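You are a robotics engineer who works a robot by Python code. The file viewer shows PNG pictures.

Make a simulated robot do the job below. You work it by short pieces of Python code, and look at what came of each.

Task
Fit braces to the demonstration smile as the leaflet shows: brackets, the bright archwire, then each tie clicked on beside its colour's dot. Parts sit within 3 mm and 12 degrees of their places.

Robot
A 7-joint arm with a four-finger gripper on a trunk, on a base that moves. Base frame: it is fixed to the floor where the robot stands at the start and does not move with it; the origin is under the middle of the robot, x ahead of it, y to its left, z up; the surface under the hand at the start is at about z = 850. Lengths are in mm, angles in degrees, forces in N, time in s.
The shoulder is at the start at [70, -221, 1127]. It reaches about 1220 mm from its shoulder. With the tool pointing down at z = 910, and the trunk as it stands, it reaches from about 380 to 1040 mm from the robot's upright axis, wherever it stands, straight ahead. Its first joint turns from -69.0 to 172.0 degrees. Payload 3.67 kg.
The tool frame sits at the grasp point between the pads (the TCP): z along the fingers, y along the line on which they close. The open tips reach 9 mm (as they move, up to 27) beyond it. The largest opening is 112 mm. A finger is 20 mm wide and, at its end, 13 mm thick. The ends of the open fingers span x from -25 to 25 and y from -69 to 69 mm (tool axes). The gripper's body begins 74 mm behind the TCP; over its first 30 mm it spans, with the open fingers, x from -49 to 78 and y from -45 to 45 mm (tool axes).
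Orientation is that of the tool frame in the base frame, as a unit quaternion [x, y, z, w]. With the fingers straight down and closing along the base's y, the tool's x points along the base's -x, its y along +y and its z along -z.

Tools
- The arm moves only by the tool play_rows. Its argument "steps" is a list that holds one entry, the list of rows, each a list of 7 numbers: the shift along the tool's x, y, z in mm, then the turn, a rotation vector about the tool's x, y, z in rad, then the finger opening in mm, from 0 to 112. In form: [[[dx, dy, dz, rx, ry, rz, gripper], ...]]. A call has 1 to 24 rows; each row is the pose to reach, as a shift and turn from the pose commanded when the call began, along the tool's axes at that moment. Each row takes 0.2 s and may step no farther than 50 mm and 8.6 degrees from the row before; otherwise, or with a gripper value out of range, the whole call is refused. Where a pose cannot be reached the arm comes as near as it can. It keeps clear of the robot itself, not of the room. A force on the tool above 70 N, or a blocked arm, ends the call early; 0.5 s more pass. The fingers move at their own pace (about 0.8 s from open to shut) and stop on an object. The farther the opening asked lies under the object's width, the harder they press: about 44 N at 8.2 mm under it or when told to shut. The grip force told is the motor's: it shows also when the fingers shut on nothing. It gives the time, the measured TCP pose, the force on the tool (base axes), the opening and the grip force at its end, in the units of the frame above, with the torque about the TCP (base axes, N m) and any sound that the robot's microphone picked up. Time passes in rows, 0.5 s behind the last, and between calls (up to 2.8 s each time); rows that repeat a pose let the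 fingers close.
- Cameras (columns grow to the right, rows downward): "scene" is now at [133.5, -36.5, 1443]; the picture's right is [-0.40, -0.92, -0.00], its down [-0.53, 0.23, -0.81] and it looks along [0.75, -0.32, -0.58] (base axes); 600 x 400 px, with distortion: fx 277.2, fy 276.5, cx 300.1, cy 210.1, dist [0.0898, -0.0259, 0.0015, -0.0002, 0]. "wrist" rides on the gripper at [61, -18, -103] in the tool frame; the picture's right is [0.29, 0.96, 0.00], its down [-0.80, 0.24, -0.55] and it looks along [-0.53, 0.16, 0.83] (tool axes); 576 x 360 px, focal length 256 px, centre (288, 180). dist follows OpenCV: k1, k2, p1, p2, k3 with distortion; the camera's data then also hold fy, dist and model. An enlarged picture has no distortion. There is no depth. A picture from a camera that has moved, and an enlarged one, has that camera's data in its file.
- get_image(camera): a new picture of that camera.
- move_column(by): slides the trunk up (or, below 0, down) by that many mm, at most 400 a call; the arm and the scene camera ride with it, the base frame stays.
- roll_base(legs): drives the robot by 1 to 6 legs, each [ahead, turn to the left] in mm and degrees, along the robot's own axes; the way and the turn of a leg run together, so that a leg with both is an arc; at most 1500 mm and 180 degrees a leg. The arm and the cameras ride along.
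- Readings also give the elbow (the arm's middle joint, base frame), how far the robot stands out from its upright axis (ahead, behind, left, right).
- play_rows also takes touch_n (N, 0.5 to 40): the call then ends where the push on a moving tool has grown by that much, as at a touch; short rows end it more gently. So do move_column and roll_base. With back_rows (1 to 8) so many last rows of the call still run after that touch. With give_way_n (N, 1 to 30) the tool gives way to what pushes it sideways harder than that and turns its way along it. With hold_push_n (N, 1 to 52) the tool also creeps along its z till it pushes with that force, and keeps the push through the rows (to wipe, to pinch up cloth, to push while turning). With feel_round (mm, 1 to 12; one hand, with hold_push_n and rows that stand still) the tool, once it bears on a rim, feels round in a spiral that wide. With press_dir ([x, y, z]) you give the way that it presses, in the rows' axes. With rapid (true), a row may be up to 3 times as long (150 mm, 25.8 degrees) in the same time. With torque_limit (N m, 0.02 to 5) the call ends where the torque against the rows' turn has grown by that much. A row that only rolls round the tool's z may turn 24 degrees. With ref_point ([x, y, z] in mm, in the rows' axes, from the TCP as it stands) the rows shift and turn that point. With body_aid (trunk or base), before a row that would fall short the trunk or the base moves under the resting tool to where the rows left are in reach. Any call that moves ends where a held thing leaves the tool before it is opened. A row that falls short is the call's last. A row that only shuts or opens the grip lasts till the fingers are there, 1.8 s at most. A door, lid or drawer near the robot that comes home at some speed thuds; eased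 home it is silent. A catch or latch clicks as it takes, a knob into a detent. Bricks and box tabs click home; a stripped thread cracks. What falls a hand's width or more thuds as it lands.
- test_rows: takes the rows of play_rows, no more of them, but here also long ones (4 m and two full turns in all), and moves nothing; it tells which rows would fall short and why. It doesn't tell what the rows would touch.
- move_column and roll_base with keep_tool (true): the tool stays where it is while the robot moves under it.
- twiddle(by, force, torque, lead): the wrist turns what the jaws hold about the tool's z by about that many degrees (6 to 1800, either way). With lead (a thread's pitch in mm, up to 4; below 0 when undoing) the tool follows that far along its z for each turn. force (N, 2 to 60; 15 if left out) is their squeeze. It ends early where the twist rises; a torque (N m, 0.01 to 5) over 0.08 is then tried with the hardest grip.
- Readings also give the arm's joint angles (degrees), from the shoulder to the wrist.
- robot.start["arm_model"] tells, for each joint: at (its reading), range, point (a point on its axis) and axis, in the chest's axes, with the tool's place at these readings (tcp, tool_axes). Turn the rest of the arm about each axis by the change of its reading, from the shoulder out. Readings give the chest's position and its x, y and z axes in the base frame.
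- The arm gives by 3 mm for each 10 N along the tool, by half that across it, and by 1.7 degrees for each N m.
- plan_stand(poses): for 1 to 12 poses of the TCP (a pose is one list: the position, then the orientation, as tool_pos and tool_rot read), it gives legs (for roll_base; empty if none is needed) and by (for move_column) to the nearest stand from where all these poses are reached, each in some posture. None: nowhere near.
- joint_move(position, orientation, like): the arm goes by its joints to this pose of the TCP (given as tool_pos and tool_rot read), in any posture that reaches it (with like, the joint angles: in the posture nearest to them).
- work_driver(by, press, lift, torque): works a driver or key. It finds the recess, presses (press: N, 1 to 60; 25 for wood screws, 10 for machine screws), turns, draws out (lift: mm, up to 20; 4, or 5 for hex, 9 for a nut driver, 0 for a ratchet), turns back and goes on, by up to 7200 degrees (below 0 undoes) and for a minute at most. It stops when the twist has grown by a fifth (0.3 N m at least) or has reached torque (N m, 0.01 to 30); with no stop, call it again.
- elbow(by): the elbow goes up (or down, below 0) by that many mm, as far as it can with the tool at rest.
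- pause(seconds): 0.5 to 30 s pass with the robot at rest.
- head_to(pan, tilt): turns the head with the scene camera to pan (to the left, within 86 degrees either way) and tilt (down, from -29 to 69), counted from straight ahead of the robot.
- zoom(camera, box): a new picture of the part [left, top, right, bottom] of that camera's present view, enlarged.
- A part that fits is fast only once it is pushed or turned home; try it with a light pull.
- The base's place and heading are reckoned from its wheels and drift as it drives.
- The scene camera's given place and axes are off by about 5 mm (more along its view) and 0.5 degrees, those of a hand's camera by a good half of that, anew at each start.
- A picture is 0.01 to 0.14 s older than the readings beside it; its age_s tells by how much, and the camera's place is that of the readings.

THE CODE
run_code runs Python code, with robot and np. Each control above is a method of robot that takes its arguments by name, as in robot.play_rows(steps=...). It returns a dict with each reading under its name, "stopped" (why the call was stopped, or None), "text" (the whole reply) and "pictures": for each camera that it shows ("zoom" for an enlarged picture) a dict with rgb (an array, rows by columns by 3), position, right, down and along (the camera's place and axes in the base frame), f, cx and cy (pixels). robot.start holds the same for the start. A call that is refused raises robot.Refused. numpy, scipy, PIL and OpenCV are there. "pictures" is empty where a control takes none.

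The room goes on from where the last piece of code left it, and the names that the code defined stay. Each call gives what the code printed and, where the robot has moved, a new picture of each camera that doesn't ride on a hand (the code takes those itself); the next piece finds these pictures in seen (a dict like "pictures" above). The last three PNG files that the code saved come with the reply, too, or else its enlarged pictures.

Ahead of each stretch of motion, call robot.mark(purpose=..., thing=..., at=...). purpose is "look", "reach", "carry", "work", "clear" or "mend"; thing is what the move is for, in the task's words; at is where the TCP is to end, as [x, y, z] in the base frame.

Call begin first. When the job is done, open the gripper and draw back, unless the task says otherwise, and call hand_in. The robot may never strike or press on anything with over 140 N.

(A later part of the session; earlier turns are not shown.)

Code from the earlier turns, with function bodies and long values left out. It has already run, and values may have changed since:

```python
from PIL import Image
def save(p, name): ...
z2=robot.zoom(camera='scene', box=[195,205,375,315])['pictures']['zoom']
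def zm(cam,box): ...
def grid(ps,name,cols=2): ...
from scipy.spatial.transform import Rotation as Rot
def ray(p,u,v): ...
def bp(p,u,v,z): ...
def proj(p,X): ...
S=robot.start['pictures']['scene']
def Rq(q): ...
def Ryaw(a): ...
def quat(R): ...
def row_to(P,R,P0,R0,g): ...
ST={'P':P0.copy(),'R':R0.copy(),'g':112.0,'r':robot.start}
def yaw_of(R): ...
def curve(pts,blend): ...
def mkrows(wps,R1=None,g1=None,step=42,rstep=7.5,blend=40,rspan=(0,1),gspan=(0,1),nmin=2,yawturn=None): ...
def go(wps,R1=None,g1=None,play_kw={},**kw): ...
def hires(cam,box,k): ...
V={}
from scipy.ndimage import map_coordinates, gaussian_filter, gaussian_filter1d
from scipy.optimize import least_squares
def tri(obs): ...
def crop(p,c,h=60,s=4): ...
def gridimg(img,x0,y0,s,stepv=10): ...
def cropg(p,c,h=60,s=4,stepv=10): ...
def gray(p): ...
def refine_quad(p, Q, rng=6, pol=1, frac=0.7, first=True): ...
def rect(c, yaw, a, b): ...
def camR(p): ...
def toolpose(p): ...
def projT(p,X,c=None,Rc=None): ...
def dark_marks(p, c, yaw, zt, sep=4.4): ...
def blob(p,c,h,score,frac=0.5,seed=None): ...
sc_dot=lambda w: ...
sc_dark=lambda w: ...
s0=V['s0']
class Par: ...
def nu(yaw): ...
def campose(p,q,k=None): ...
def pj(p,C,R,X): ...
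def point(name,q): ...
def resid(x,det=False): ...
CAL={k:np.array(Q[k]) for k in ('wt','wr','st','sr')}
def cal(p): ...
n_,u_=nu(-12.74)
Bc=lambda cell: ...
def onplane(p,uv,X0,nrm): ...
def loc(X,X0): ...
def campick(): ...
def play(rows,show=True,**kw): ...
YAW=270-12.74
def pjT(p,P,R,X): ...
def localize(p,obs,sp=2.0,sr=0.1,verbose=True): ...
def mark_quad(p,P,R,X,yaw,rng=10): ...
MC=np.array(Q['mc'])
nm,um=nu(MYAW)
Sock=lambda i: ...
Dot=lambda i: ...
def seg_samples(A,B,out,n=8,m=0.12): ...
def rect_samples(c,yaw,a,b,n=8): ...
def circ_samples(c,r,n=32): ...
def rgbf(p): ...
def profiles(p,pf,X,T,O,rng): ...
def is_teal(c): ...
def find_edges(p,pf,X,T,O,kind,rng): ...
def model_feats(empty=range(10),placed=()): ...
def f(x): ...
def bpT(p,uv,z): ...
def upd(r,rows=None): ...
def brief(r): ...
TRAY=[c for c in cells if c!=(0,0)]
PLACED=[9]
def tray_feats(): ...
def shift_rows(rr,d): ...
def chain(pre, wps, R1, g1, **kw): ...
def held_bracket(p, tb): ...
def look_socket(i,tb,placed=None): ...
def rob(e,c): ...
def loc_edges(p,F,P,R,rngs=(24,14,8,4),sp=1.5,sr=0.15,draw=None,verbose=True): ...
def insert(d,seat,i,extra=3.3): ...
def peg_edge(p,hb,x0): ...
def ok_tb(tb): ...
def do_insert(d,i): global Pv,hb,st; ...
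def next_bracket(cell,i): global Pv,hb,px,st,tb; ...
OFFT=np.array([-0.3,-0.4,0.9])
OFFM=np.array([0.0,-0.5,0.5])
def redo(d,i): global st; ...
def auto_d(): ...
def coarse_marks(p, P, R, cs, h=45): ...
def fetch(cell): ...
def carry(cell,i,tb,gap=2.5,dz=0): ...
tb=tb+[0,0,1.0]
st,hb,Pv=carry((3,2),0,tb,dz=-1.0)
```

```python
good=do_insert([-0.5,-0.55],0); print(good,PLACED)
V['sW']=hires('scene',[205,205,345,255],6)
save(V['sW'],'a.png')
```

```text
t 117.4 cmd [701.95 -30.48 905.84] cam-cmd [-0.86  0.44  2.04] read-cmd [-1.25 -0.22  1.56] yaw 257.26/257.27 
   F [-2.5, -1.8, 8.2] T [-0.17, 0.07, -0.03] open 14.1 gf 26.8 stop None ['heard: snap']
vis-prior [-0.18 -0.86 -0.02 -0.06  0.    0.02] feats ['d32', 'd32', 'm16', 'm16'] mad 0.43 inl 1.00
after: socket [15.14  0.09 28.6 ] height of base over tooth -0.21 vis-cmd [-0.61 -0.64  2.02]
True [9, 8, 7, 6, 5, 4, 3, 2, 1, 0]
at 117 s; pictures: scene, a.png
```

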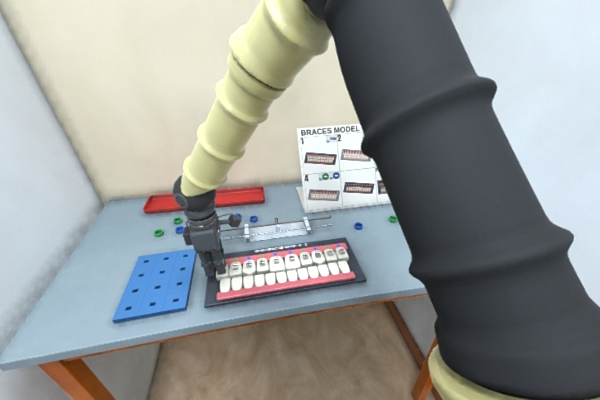

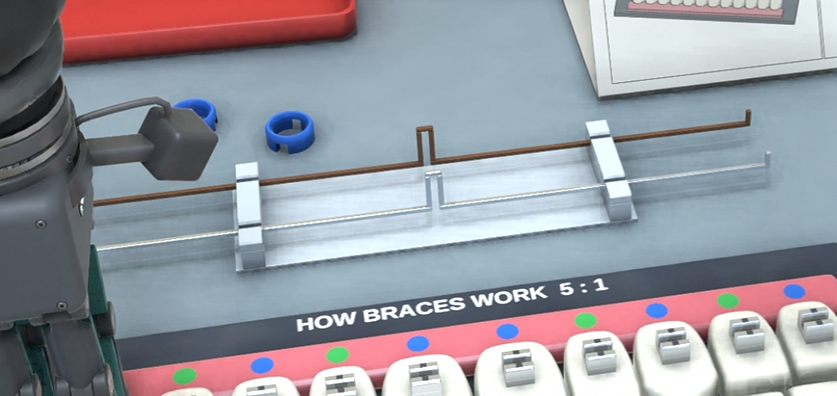

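```python
cs0=cal(V['s0']); cw0=cal(V['w0'])
t=[]
for uv in [(78,122),(275,93),(462,77),(171,125),(377,98),(270,68)]:
    c=proj(s0,bp(z2,*uv,872))[0]; t.append(cropg(s0,np.round(c),40,6))
grid(t,'a.png',3)
grid([cropg(V['w0'],(1270,1030),40,6),cropg(V['w0'],(1578,1162),40,6),cropg(V['w0'],(1415,1065),40,6)],'b.png',3)
```

```text
at 117 s; pictures: a.png, b.png
```

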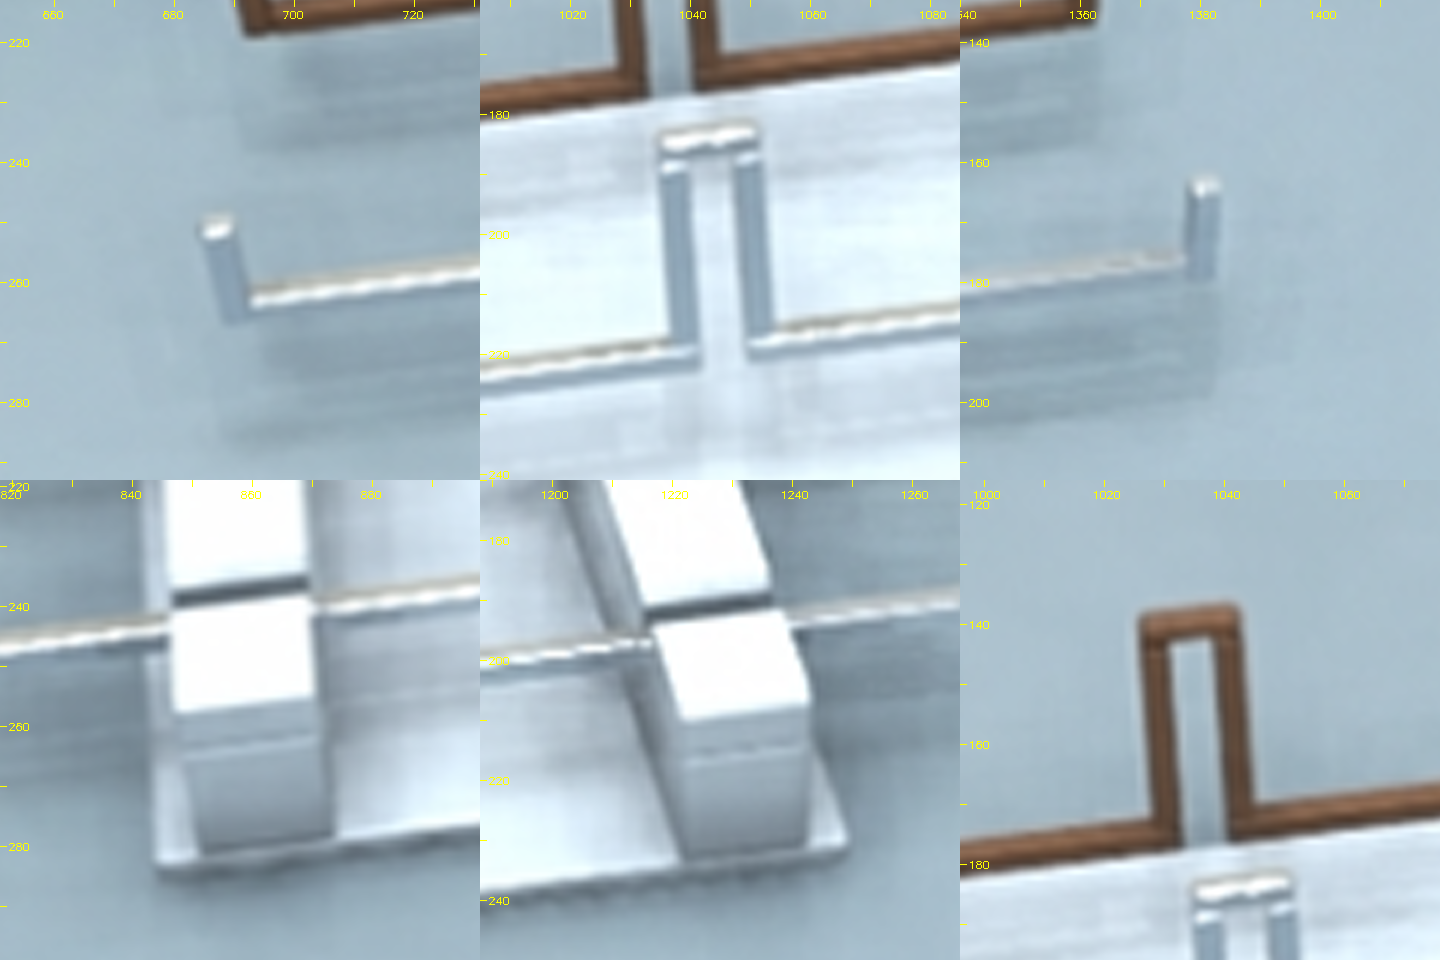

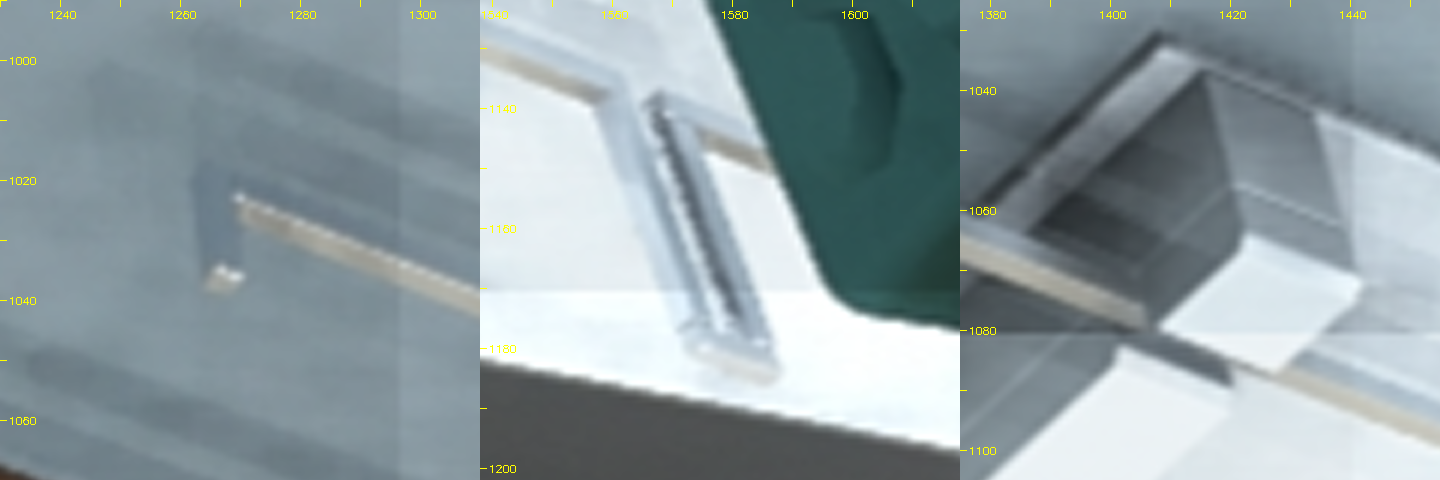

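```python
L=lambda X:np.array([(X-MC)@nm,(X-MC)@um,X[2]])
for nme,a,b in (('end top',(1380.7,163.5),(1267,1036.5)),('loop top',(1043,183.5),(1580,1182.5)),('block r',(1243,207.5),(1422,1063.5)),('block l',(1221.5,210),(1442,1072)),('plate',(1249.5,230.5),(1409,1032)),('wire top at end',(1377.5,175.8),(1269.5,1024.5))):
    X,e=tri([(cs0,*a),(cw0,*b)]); print(nme,X,L(X),e)
Xt,_=tri([(cs0,1043,183.5),(cw0,1580,1182.5)])
for nme,uv in (('Lend top',(687,250.5)),('Lend bottom',(690.5,265.5)),('L wire top',(693,262)),('loop l foot',(1036.5,218.7)),('loop r foot',(1054,217)),('R wire top',(1377.5,175.8)),('Rend top',(1380.7,163.5)),('loop tl',(1034.5,184.5)),('loop tr',(1051.3,182.7)),('wire bottom',(1041.5,222))):
    X=onplane(cs0,uv,Xt,nm); print(nme,X,L(X))
```

```text
end top [ 761.24 -424.56  875.92] [ 145.21 -187.39  875.92] [0.20738059653432506, 0.20738059653443544]
loop top [ 802.9  -241.87  890.94] [145.59  -0.02 890.94] [0.015229424480723727, 0.015229424480738033]
block r [ 764.79 -341.96  869.57] [ 130.48 -106.04  869.57] [0.01419552713043019, 0.014195527130479764]
block l [ 767.19 -330.21  870.05] [130.22 -94.06 870.05] [0.06570533390133473, 0.06570533390157968]
plate [ 763.55 -345.67  852.67] [ 130.09 -109.93  852.67] [0.29402612507944265, 0.29402612507923087]
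wire top at end [ 760.75 -422.7   868.5 ] [ 144.33 -185.69  868.5 ] [0.03722604781047188, 0.03722604781060102]
Lend top [844.22 -58.93 875.57] [145.59 187.54 875.57]
Lend bottom [844.23 -58.92 865.22] [145.59 187.54 865.22]
L wire top [843.86 -60.53 867.37] [145.59 185.89 867.37]
loop l foot [ 803.96 -237.16  867.42] [145.59   4.81 867.42]
loop r foot [ 801.87 -246.43  867.07] [145.59  -4.69 867.07]
R wire top [ 761.88 -423.42  867.41] [ 145.59 -186.14  867.41]
Rend top [ 761.59 -424.69  875.88] [ 145.59 -187.45  875.88]
loop tl [ 803.9  -237.44  890.95] [145.59   4.52 890.95]
loop tr [ 801.92 -246.21  890.77] [145.59  -4.47 890.77]
wire bottom [ 803.39 -239.66  864.69] [145.59   2.24 864.69]
at 117 s; pictures: none, as the robot has not moved
```

```python
print('copper',L(bp(cs0,1034,138,891)))
LOOP=Xt.copy()
T=LOOP+15*um; T[2]=902.5; T=T-np.array([-0.2,-0.4,0.2]); P=ST['P']
up=max(0,(ST['r']['contact_force'][2]-3.5)/3.1)
robot.mark(purpose='reach',thing='bright archwire',at=T.tolist())
rows=chain([[0,0,-up,0,0,0,8],[0,0,-up,0,0,0,25],[0,0,-up-5,0,0,0,25]],[[P[0],P[1],942],[T[0],T[1],944],T],Ryaw(YAW),15,step=40,blend=[20,20],gspan=(0.3,0.7))
r=play(rows)
V['wW']=p=hires('wrist',[150,0,400,280],6)
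im=Image.fromarray(p['rgb']); im.resize((im.size[0]*2//3,im.size[1]*2//3),Image.LANCZOS).save('a.png')
V['sM']=hires('scene',[205,205,370,300],6); save(V['sM'],'b.png')
```

```text
copper [186.64  -0.02 891.  ]
t 120.8 cmd [ 806.4  -226.84  902.3 ] cam-cmd [-2.13  1.21 -1.72] read-cmd [-1.2   0.54 -1.6 ] yaw 257.26/257.31 
   F [0.1, -1.1, -0.3] T [-0.03, -0.01, 0.0] open 15.3 gf 0.1 stop None []
at 121 s; pictures: scene, a.png, b.png
```

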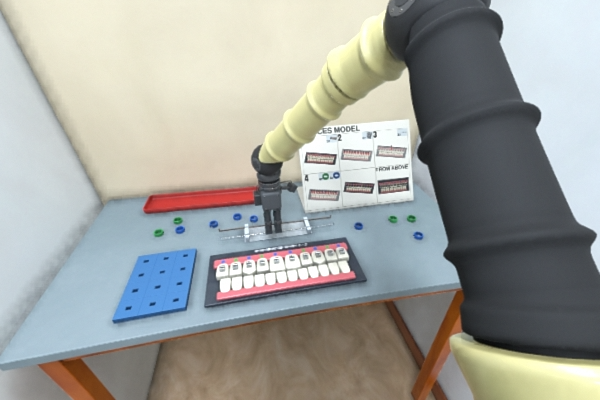

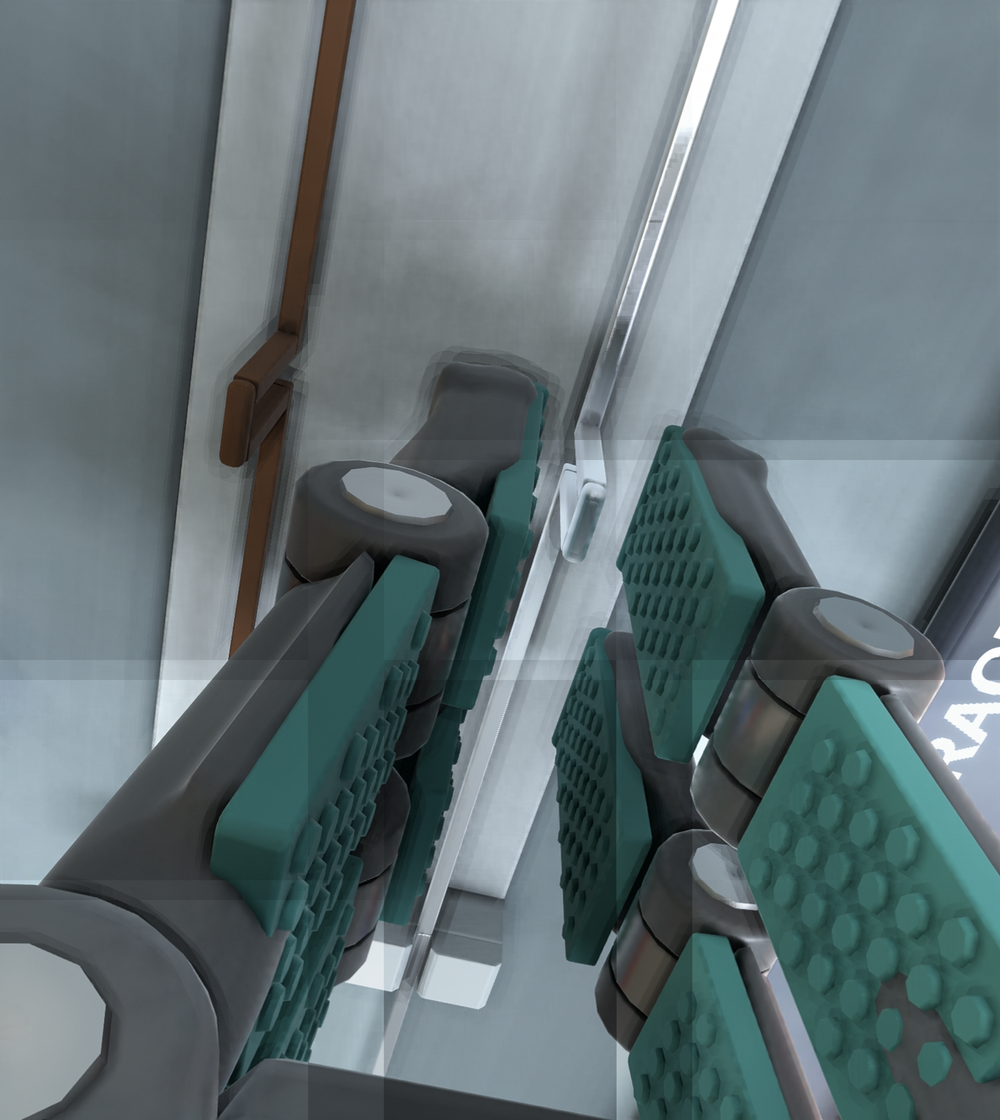

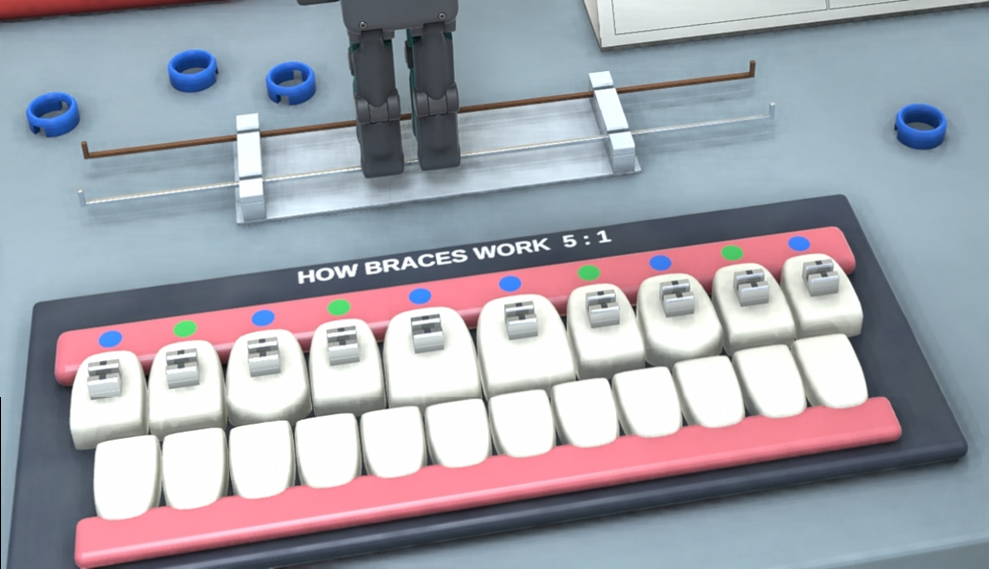

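```python
grid([cropg(p,(870,740),130,3,20),cropg(p,(380,600),130,3,20)],'a.png',2)
for z in (9,10,11,12): print(z,bpT(p,(875,783),z),bpT(p,(355.5,636),z))
for uv in ((1090,0),(1060,100),(636,1405),(700,1205)): print(bpT(p,uv,10.3+23.5))
```

```text
9 [16.13 -0.86  9.  ] [ 16.04 -40.08   9.  ]
10 [15.74 -0.71 10.  ] [ 15.65 -40.29  10.  ]
11 [15.35 -0.56 11.  ] [ 15.26 -40.5   11.  ]
12 [14.96 -0.41 12.  ] [ 14.87 -40.7   12.  ]
[67.81 -0.56 33.8 ]
[61.54 -0.39 33.8 ]
[-78.89  -0.49  33.8 ]
[-46.58  -0.57  33.8 ]
at 121 s; pictures: a.png
```

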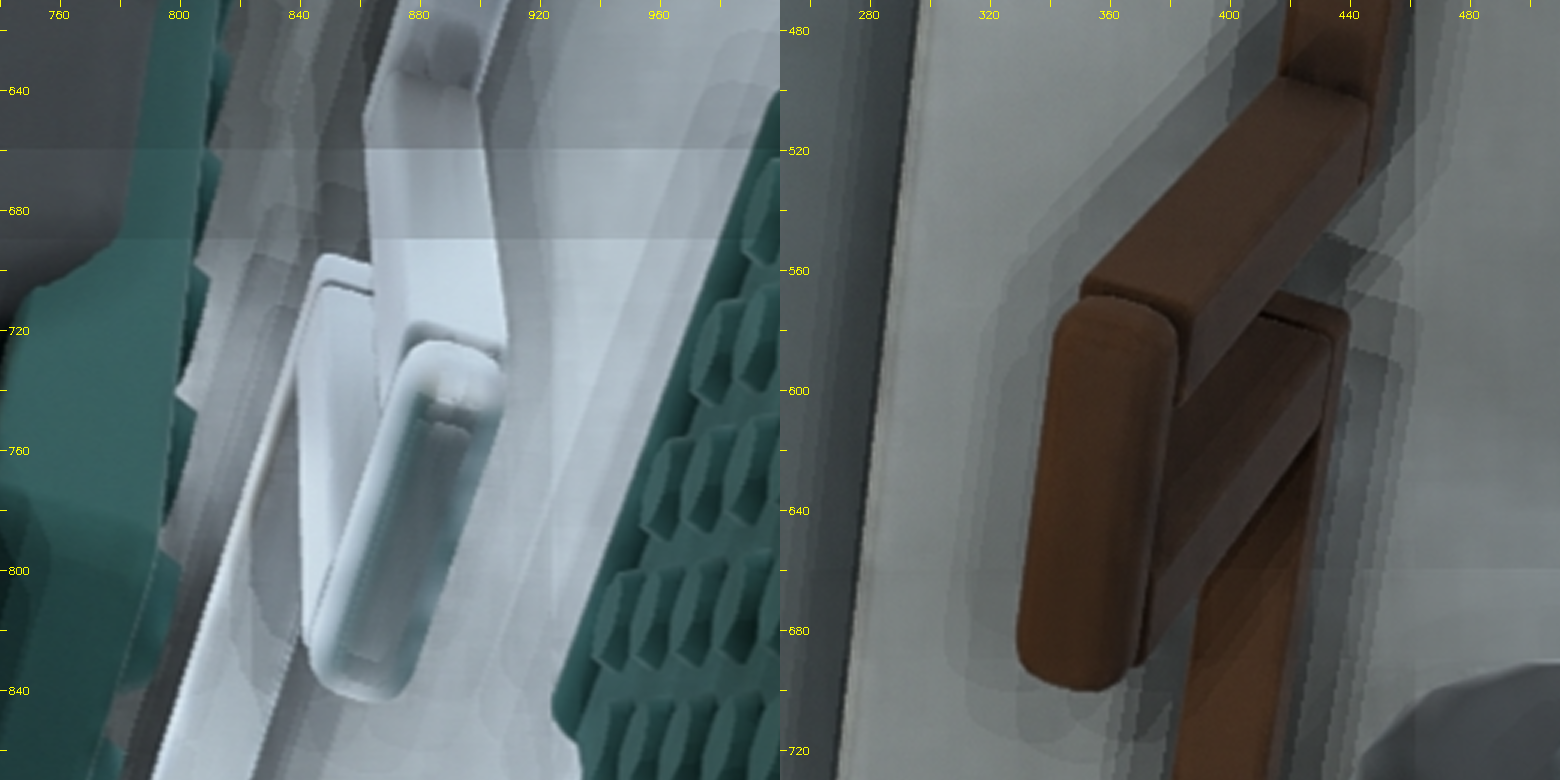

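```python
H=MC+15.3*um; H[2]=931.5; H=H-np.array([-0.3,-0.3,-0.3]); P=ST['P']
robot.mark(purpose='carry',thing='bright archwire to the bracket slots',at=(H-[0,0,11]).tolist())
dy=-0.55
pre=[[0,dy,0,0,0,0,8],[0,dy,0,0,0,0,0],[0,dy,0,0,0,0,0],[0,dy,-3,0,0,0,0],[0,dy,-9,0,0,0,0]]
rows=chain(pre,[[P[0],P[1],950],[H[0],H[1],950],H],Ryaw(YAW-0.05),0,step=26,blend=[25,15])
r=play(rows)
V['wW2']=p=hires('wrist',[150,0,400,280],6)
im=Image.fromarray(p['rgb']); im.resize((im.size[0]*2//3,im.size[1]*2//3),Image.LANCZOS).save('a.png')
V['sM2']=hires('scene',[200,225,370,290],6); save(V['sM2'],'b.png')
```

```text
t 124.8 cmd [ 664.56 -194.55  931.8 ] cam-cmd [-0.48  0.19  0.15] read-cmd [-0.26 -0.05 -1.2 ] yaw 257.21/257.41 
   F [-1.1, -0.7, 0.4] T [0.01, 0.04, 0.0] open 2.7 gf 40.5 stop None []
at 125 s; pictures: scene, a.png, b.png
```

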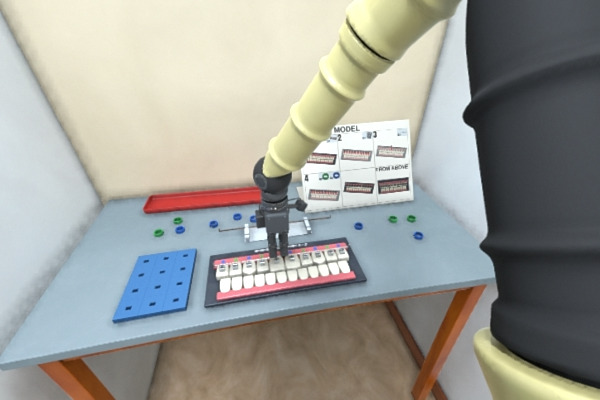

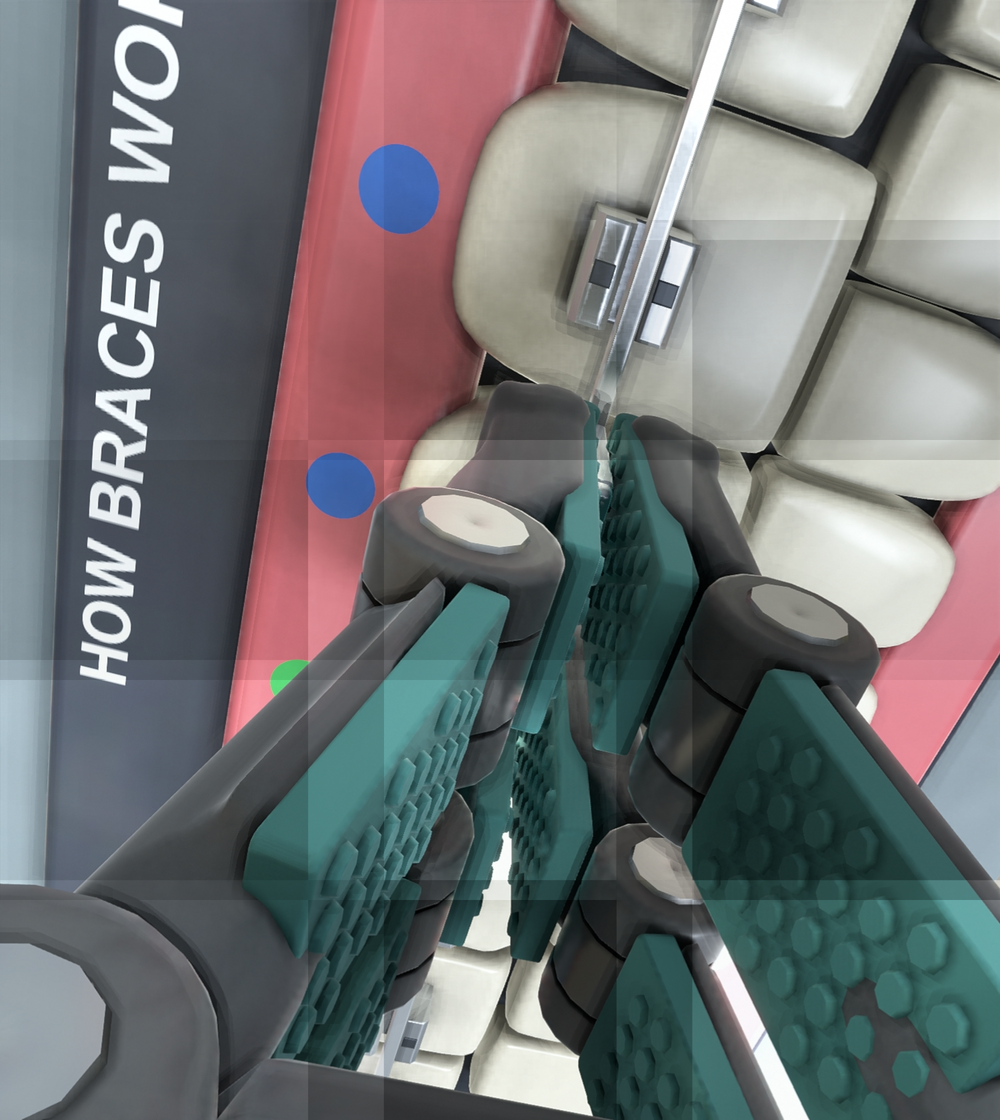

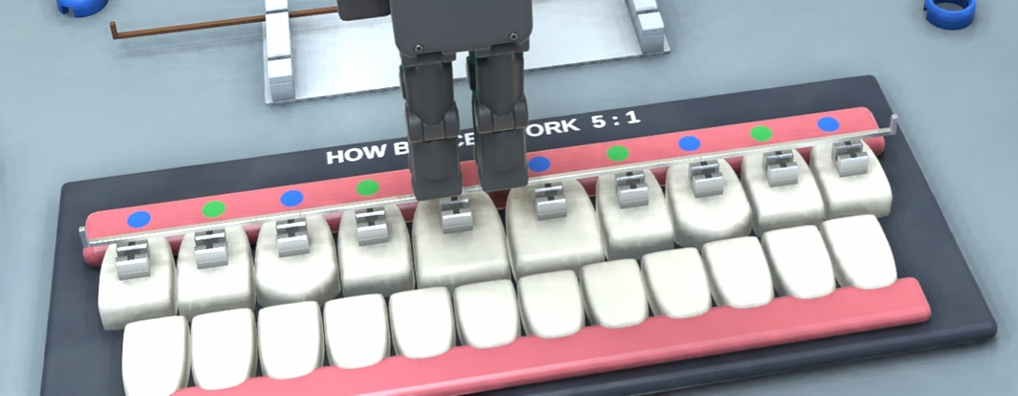

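```python
dr=p['rgb'].copy()
Pv,Rv=loc_edges(p,model_feats([],PLACED),ST['P']+OFFM,ST['R'],draw=dr)
print('vis-cmd',Pv-ST['P'],'yaw',yaw_of(Rv),np.degrees(Rv[:2,2]))
sm=V['sM2']
grid([cropg(sm,(110,240),45,6),cropg(sm,(865,135),45,6),cropg(sm,(545,180),45,6)],'a.png',3)
grid([cropg(p,(1080,60),60,4),cropg(p,(925,560),60,4),cropg(p,(600,1540),60,4)],'b.png',3)
```

```text
vis-prior [-0.34 -0.46 -0.63 -0.06 -0.18  0.18] feats ['d12', 'd32', 'd32', 'm16', 'm12', 'm16'] mad 0.54 inl 0.97
vis-cmd [-0.34 -0.96 -0.13] yaw 257.39216089177955 [ 0.18 -0.06]
at 125 s; pictures: a.png, b.png
```

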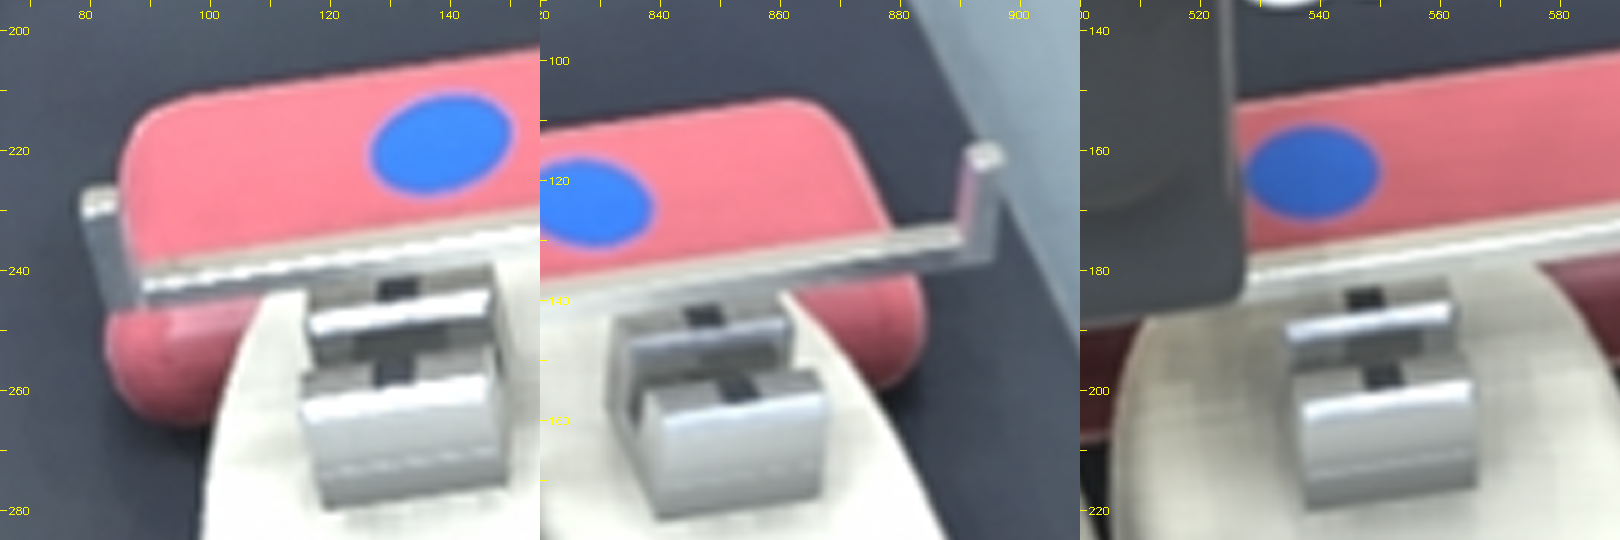

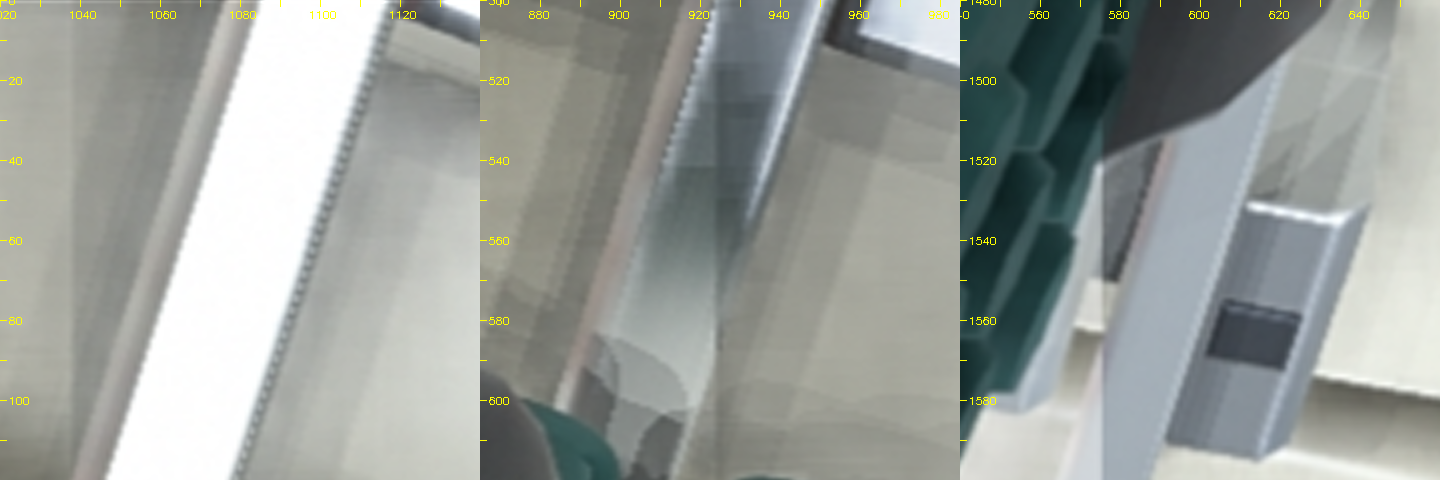

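```python
def scene_fit(sm):
    C,R=campose(sm,CAL); X=[];U=[]
    for i in range(10):
        b=blob(sm,pj(sm,C,R,Dot(i))[0],22,sc_dot)
        if b is not None and b[2]>60 and b[1]>230: X.append(Dot(i)); U.append(b[0])
    X=np.array(X);U=np.array(U)
    f=lambda x:np.r_[rob((pj(sm,C+x[:3],Rot.from_rotvec(np.radians(x[3:])).as_matrix()@R,X)-U).ravel(),0.5)/0.2,x[:3]/1.0,x[3:]/0.05]
    s=least_squares(f,np.zeros(6)); print('scene fit',len(X),s.x,'mad %.2f'%np.median(np.abs(s.fun[:-6])*0.2))
    return C+s.x[:3],Rot.from_rotvec(np.radians(s.x[3:])).as_matrix()@R
Cs,Rs=scene_fit(sm)
print('far marks predicted',pj(sm,Cs,Rs,[Sock(i)+4.33*nm+[0,0,10.1] for i in (0,5,9)]))
def wirepts(x,us,h=0):
    d=um*np.cos(np.radians(x[3]))-nm*np.sin(np.radians(x[3])); d=d*np.cos(np.radians(x[4]))+np.array([0,0,np.sin(np.radians(x[4]))])
    up=np.array([0,0,1.])-d*d[2]; c=MC*[1,1,0]+x[0]*nm+x[1]*um+[0,0,x[2]]
    return np.array([c+u*d+h*up for u in us])
def wirefit(p,Pv,Rv,wp,sm,Cs,Rs,ends):
    def f(x):
        a,b=pjT(p,Pv,Rv,wirepts(x,[-50,100])); t=(b-a)/np.linalg.norm(b-a); N=np.array([t[1],-t[0]])
        return np.r_[(np.array(wp)-a)@N/1.0,(pj(sm,Cs,Rs,wirepts(x,[187.5,-187.5],8.5))-ends).ravel()/0.4]
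    s=least_squares(f,[0,0,896,0,0]); print('wire n,u,ztop,yaw,pitch',s.x,'res',s.fun,'sd',np.sqrt(np.diag(np.linalg.inv(s.jac.T@s.jac))))
    print([L(q) for q in wirepts(s.x,[168,0,-168])]); return s.x
xw=wirefit(p,Pv,Rv,[(1081.5,60),(930.8,520),(594.5,1550),(602.5,1520)],sm,Cs,Rs,np.array([(81.5,228.3),(894.3,115.5)]))
print('loop in tool',Rv.T@(wirepts(xw,[0])[0]-Pv))
```

```text
scene fit 9 [ 0.47 -0.05  0.05 -0.   -0.01 -0.  ] mad 0.03
far marks predicted [[131.42 244.03]
 [547.39 185.8 ]
 [847.38 143.8 ]]
wire n,u,ztop,yaw,pitch [  0.22  -1.09 898.94   0.08   0.02] res [ 0.13  0.02  0.85 -0.88 -0.45  0.1   0.54  0.03] sd [0.05 0.13 0.16 0.04 0.06]
[array([ -0.02, 166.91, 899.01]), array([  0.22,  -1.09, 898.94]), array([   0.46, -169.09,  898.88])]
loop in tool [15.73  0.02 32.74]
at 125 s; pictures: none, as the robot has not moved
```

```python
robot.mark(purpose='work',thing='lay the archwire into the bracket slots',at=(ST['P']-[0,0,13.1]).tolist())
rz=float(np.radians(0.08))
r=play([[-1.0,0.22,z,0,0,rz,0] for z in (2,5.5,8.5,11,13,14.6,16)],touch_n=12)
V['wW3']=p=hires('wrist',[150,0,400,280],6)
im=Image.fromarray(p['rgb']); im.resize((im.size[0]*2//3,im.size[1]*2//3),Image.LANCZOS).save('a.png')
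V['sM3']=sm=hires('scene',[200,225,370,290],6); save(sm,'b.png')
Pv,Rv=loc_edges(p,model_feats([],PLACED),np.array([ST['P'][0],ST['P'][1],ST['Pm'][2]]),ST['R']); print(Pv)
grid([cropg(sm,(110,250),45,6),cropg(sm,(865,150),45,6),cropg(sm,(545,190),45,6)],'c.png',3)
```

```text
t 126.5 cmd [ 664.57 -193.52  915.8 ] cam-cmd [1.15 0.97 4.4 ] read-cmd [-0.27  0.12  1.  ] yaw 257.13/257.25 
   F [-1.2, 0.4, 12.5] T [-0.07, 0.05, -0.06] open 2.7 gf 40.2 stop None []
vis-prior [ 0.27 -0.82 -1.32  0.42  0.04  0.14] feats ['d6', 'd32', 'd32', 'm16', 'm16', 'm4', 'm6', 'm4', 'm4'] mad 0.48 inl 0.99
[ 664.84 -194.35  918.88]
at 127 s; pictures: scene, a.png, b.png, c.png
```

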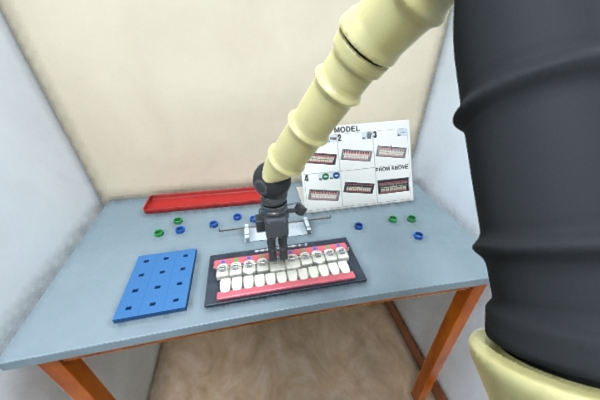

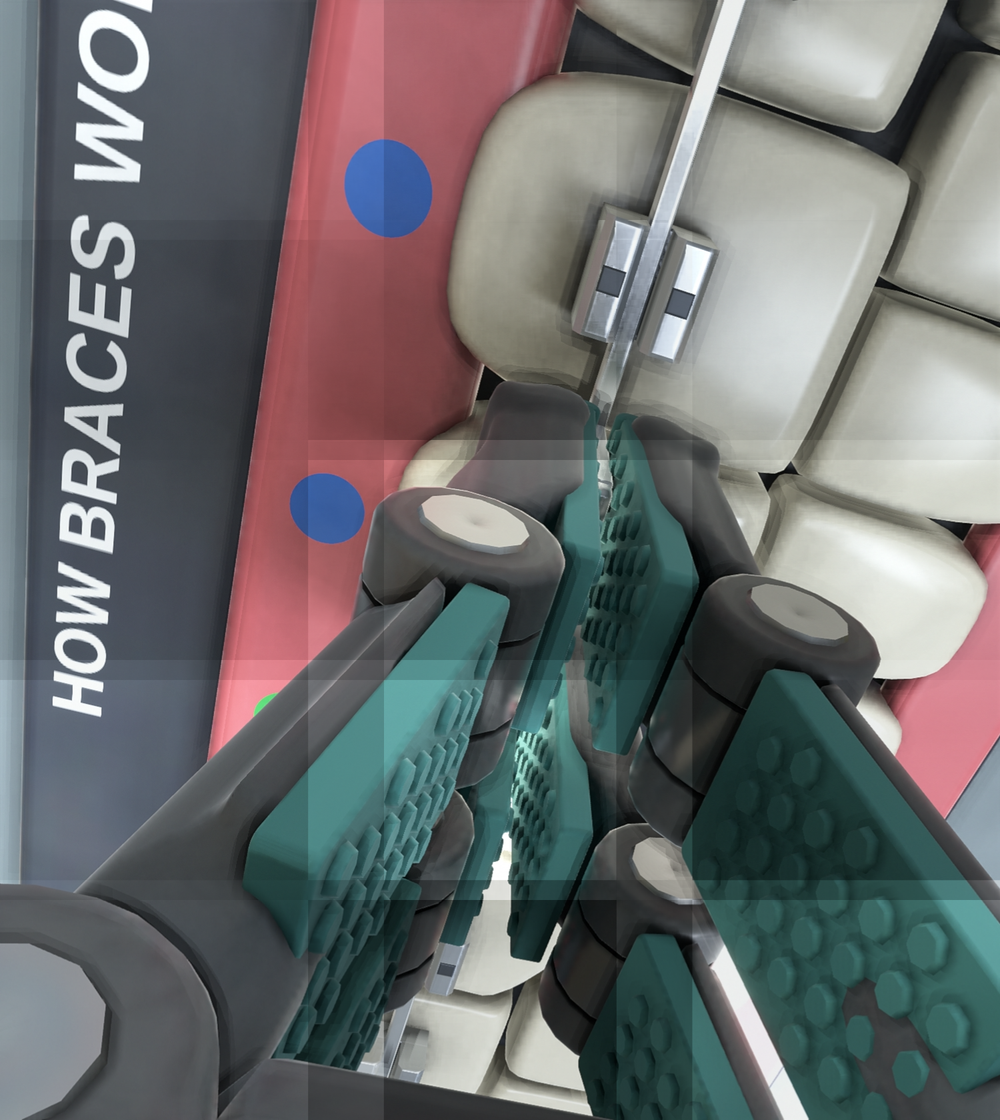

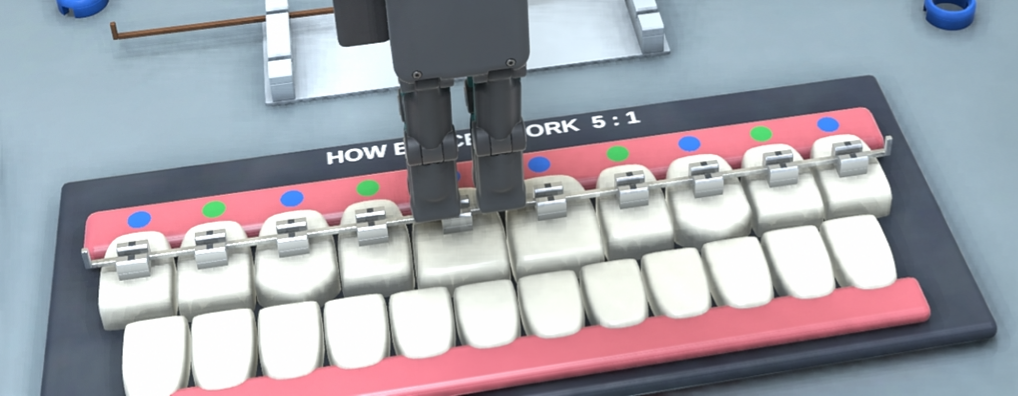

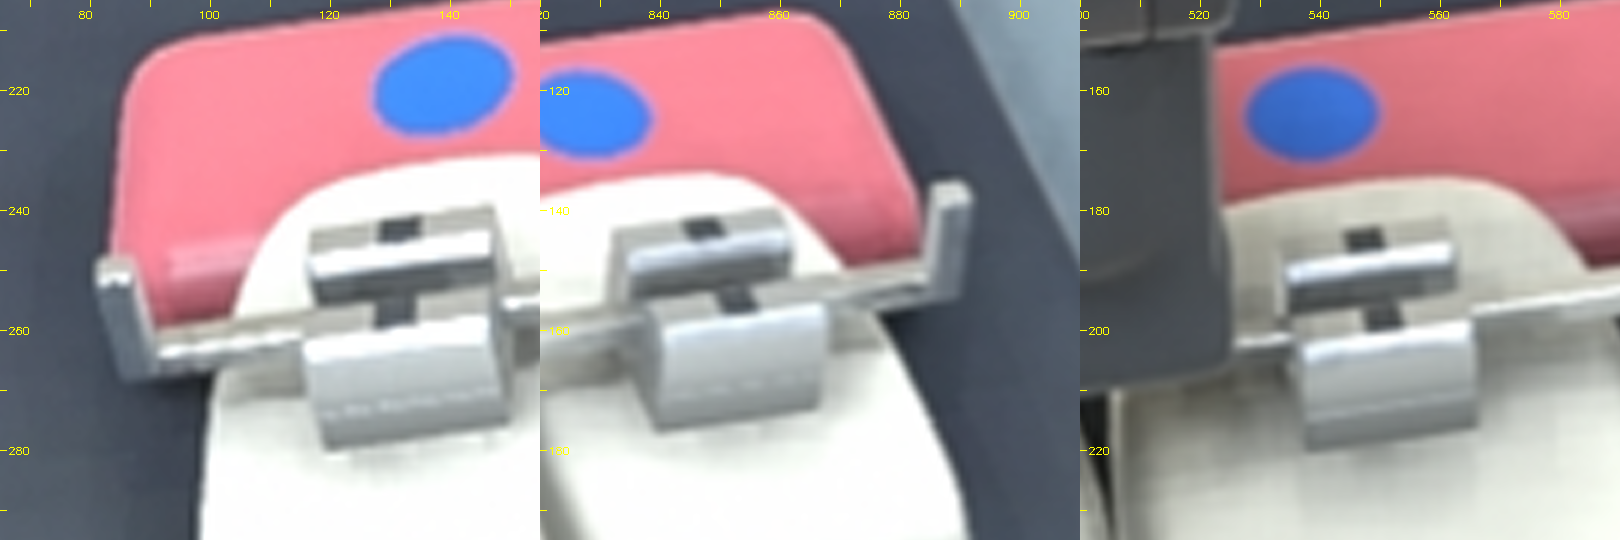

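```python
Cs,Rs=scene_fit(sm); smc=dict(sm); smc.update(position=Cs,right=Rs[:,0],down=Rs[:,1],along=Rs[:,2])
print([L(onplane(smc,uv,MC,nm)) for uv in ((84,249.5),(888.3,136.8))])
TZ=851.3
TIE0=[(159,232),(177,220),(180,229),(213,223),(237,216),(254,218),(358,225),(393,218),(411,218),(418,235)]
TCOL='GGBBBBBGGB'
TP=[]
t=[]
for uv in TIE0:
    c=proj(s0,bp(S,*uv,858))[0]; TP.append(bp(cs0,*c,857)); t.append(cropg(s0,np.round(c),38,5))
grid(t,'a.png',4)
t=[cropg(V['w0'],np.round(proj(cw0,TP[k])[0]),60,4) for k in (6,7,8,9)]
grid(t,'b.png',4)
print(np.array(TP))
```

```text
scene fit 9 [ 0.49 -0.07  0.08  0.   -0.02  0.  ] mad 0.03
[array([  0.  , 187.78, 894.48]), array([   0.  , -186.66,  894.63])]
[[ 970.42  109.32  857.  ]
 [1015.6    52.65  857.  ]
 [ 958.95   47.11  857.  ]
 [ 947.4   -56.73  857.  ]
 [ 954.   -140.58  857.  ]
 [ 917.66 -192.4   857.  ]
 [ 734.88 -504.7   857.  ]
 [ 719.66 -636.86  857.  ]
 [ 695.   -692.72  857.  ]
 [ 614.95 -649.76  857.  ]]
at 127 s; pictures: a.png, b.png
```

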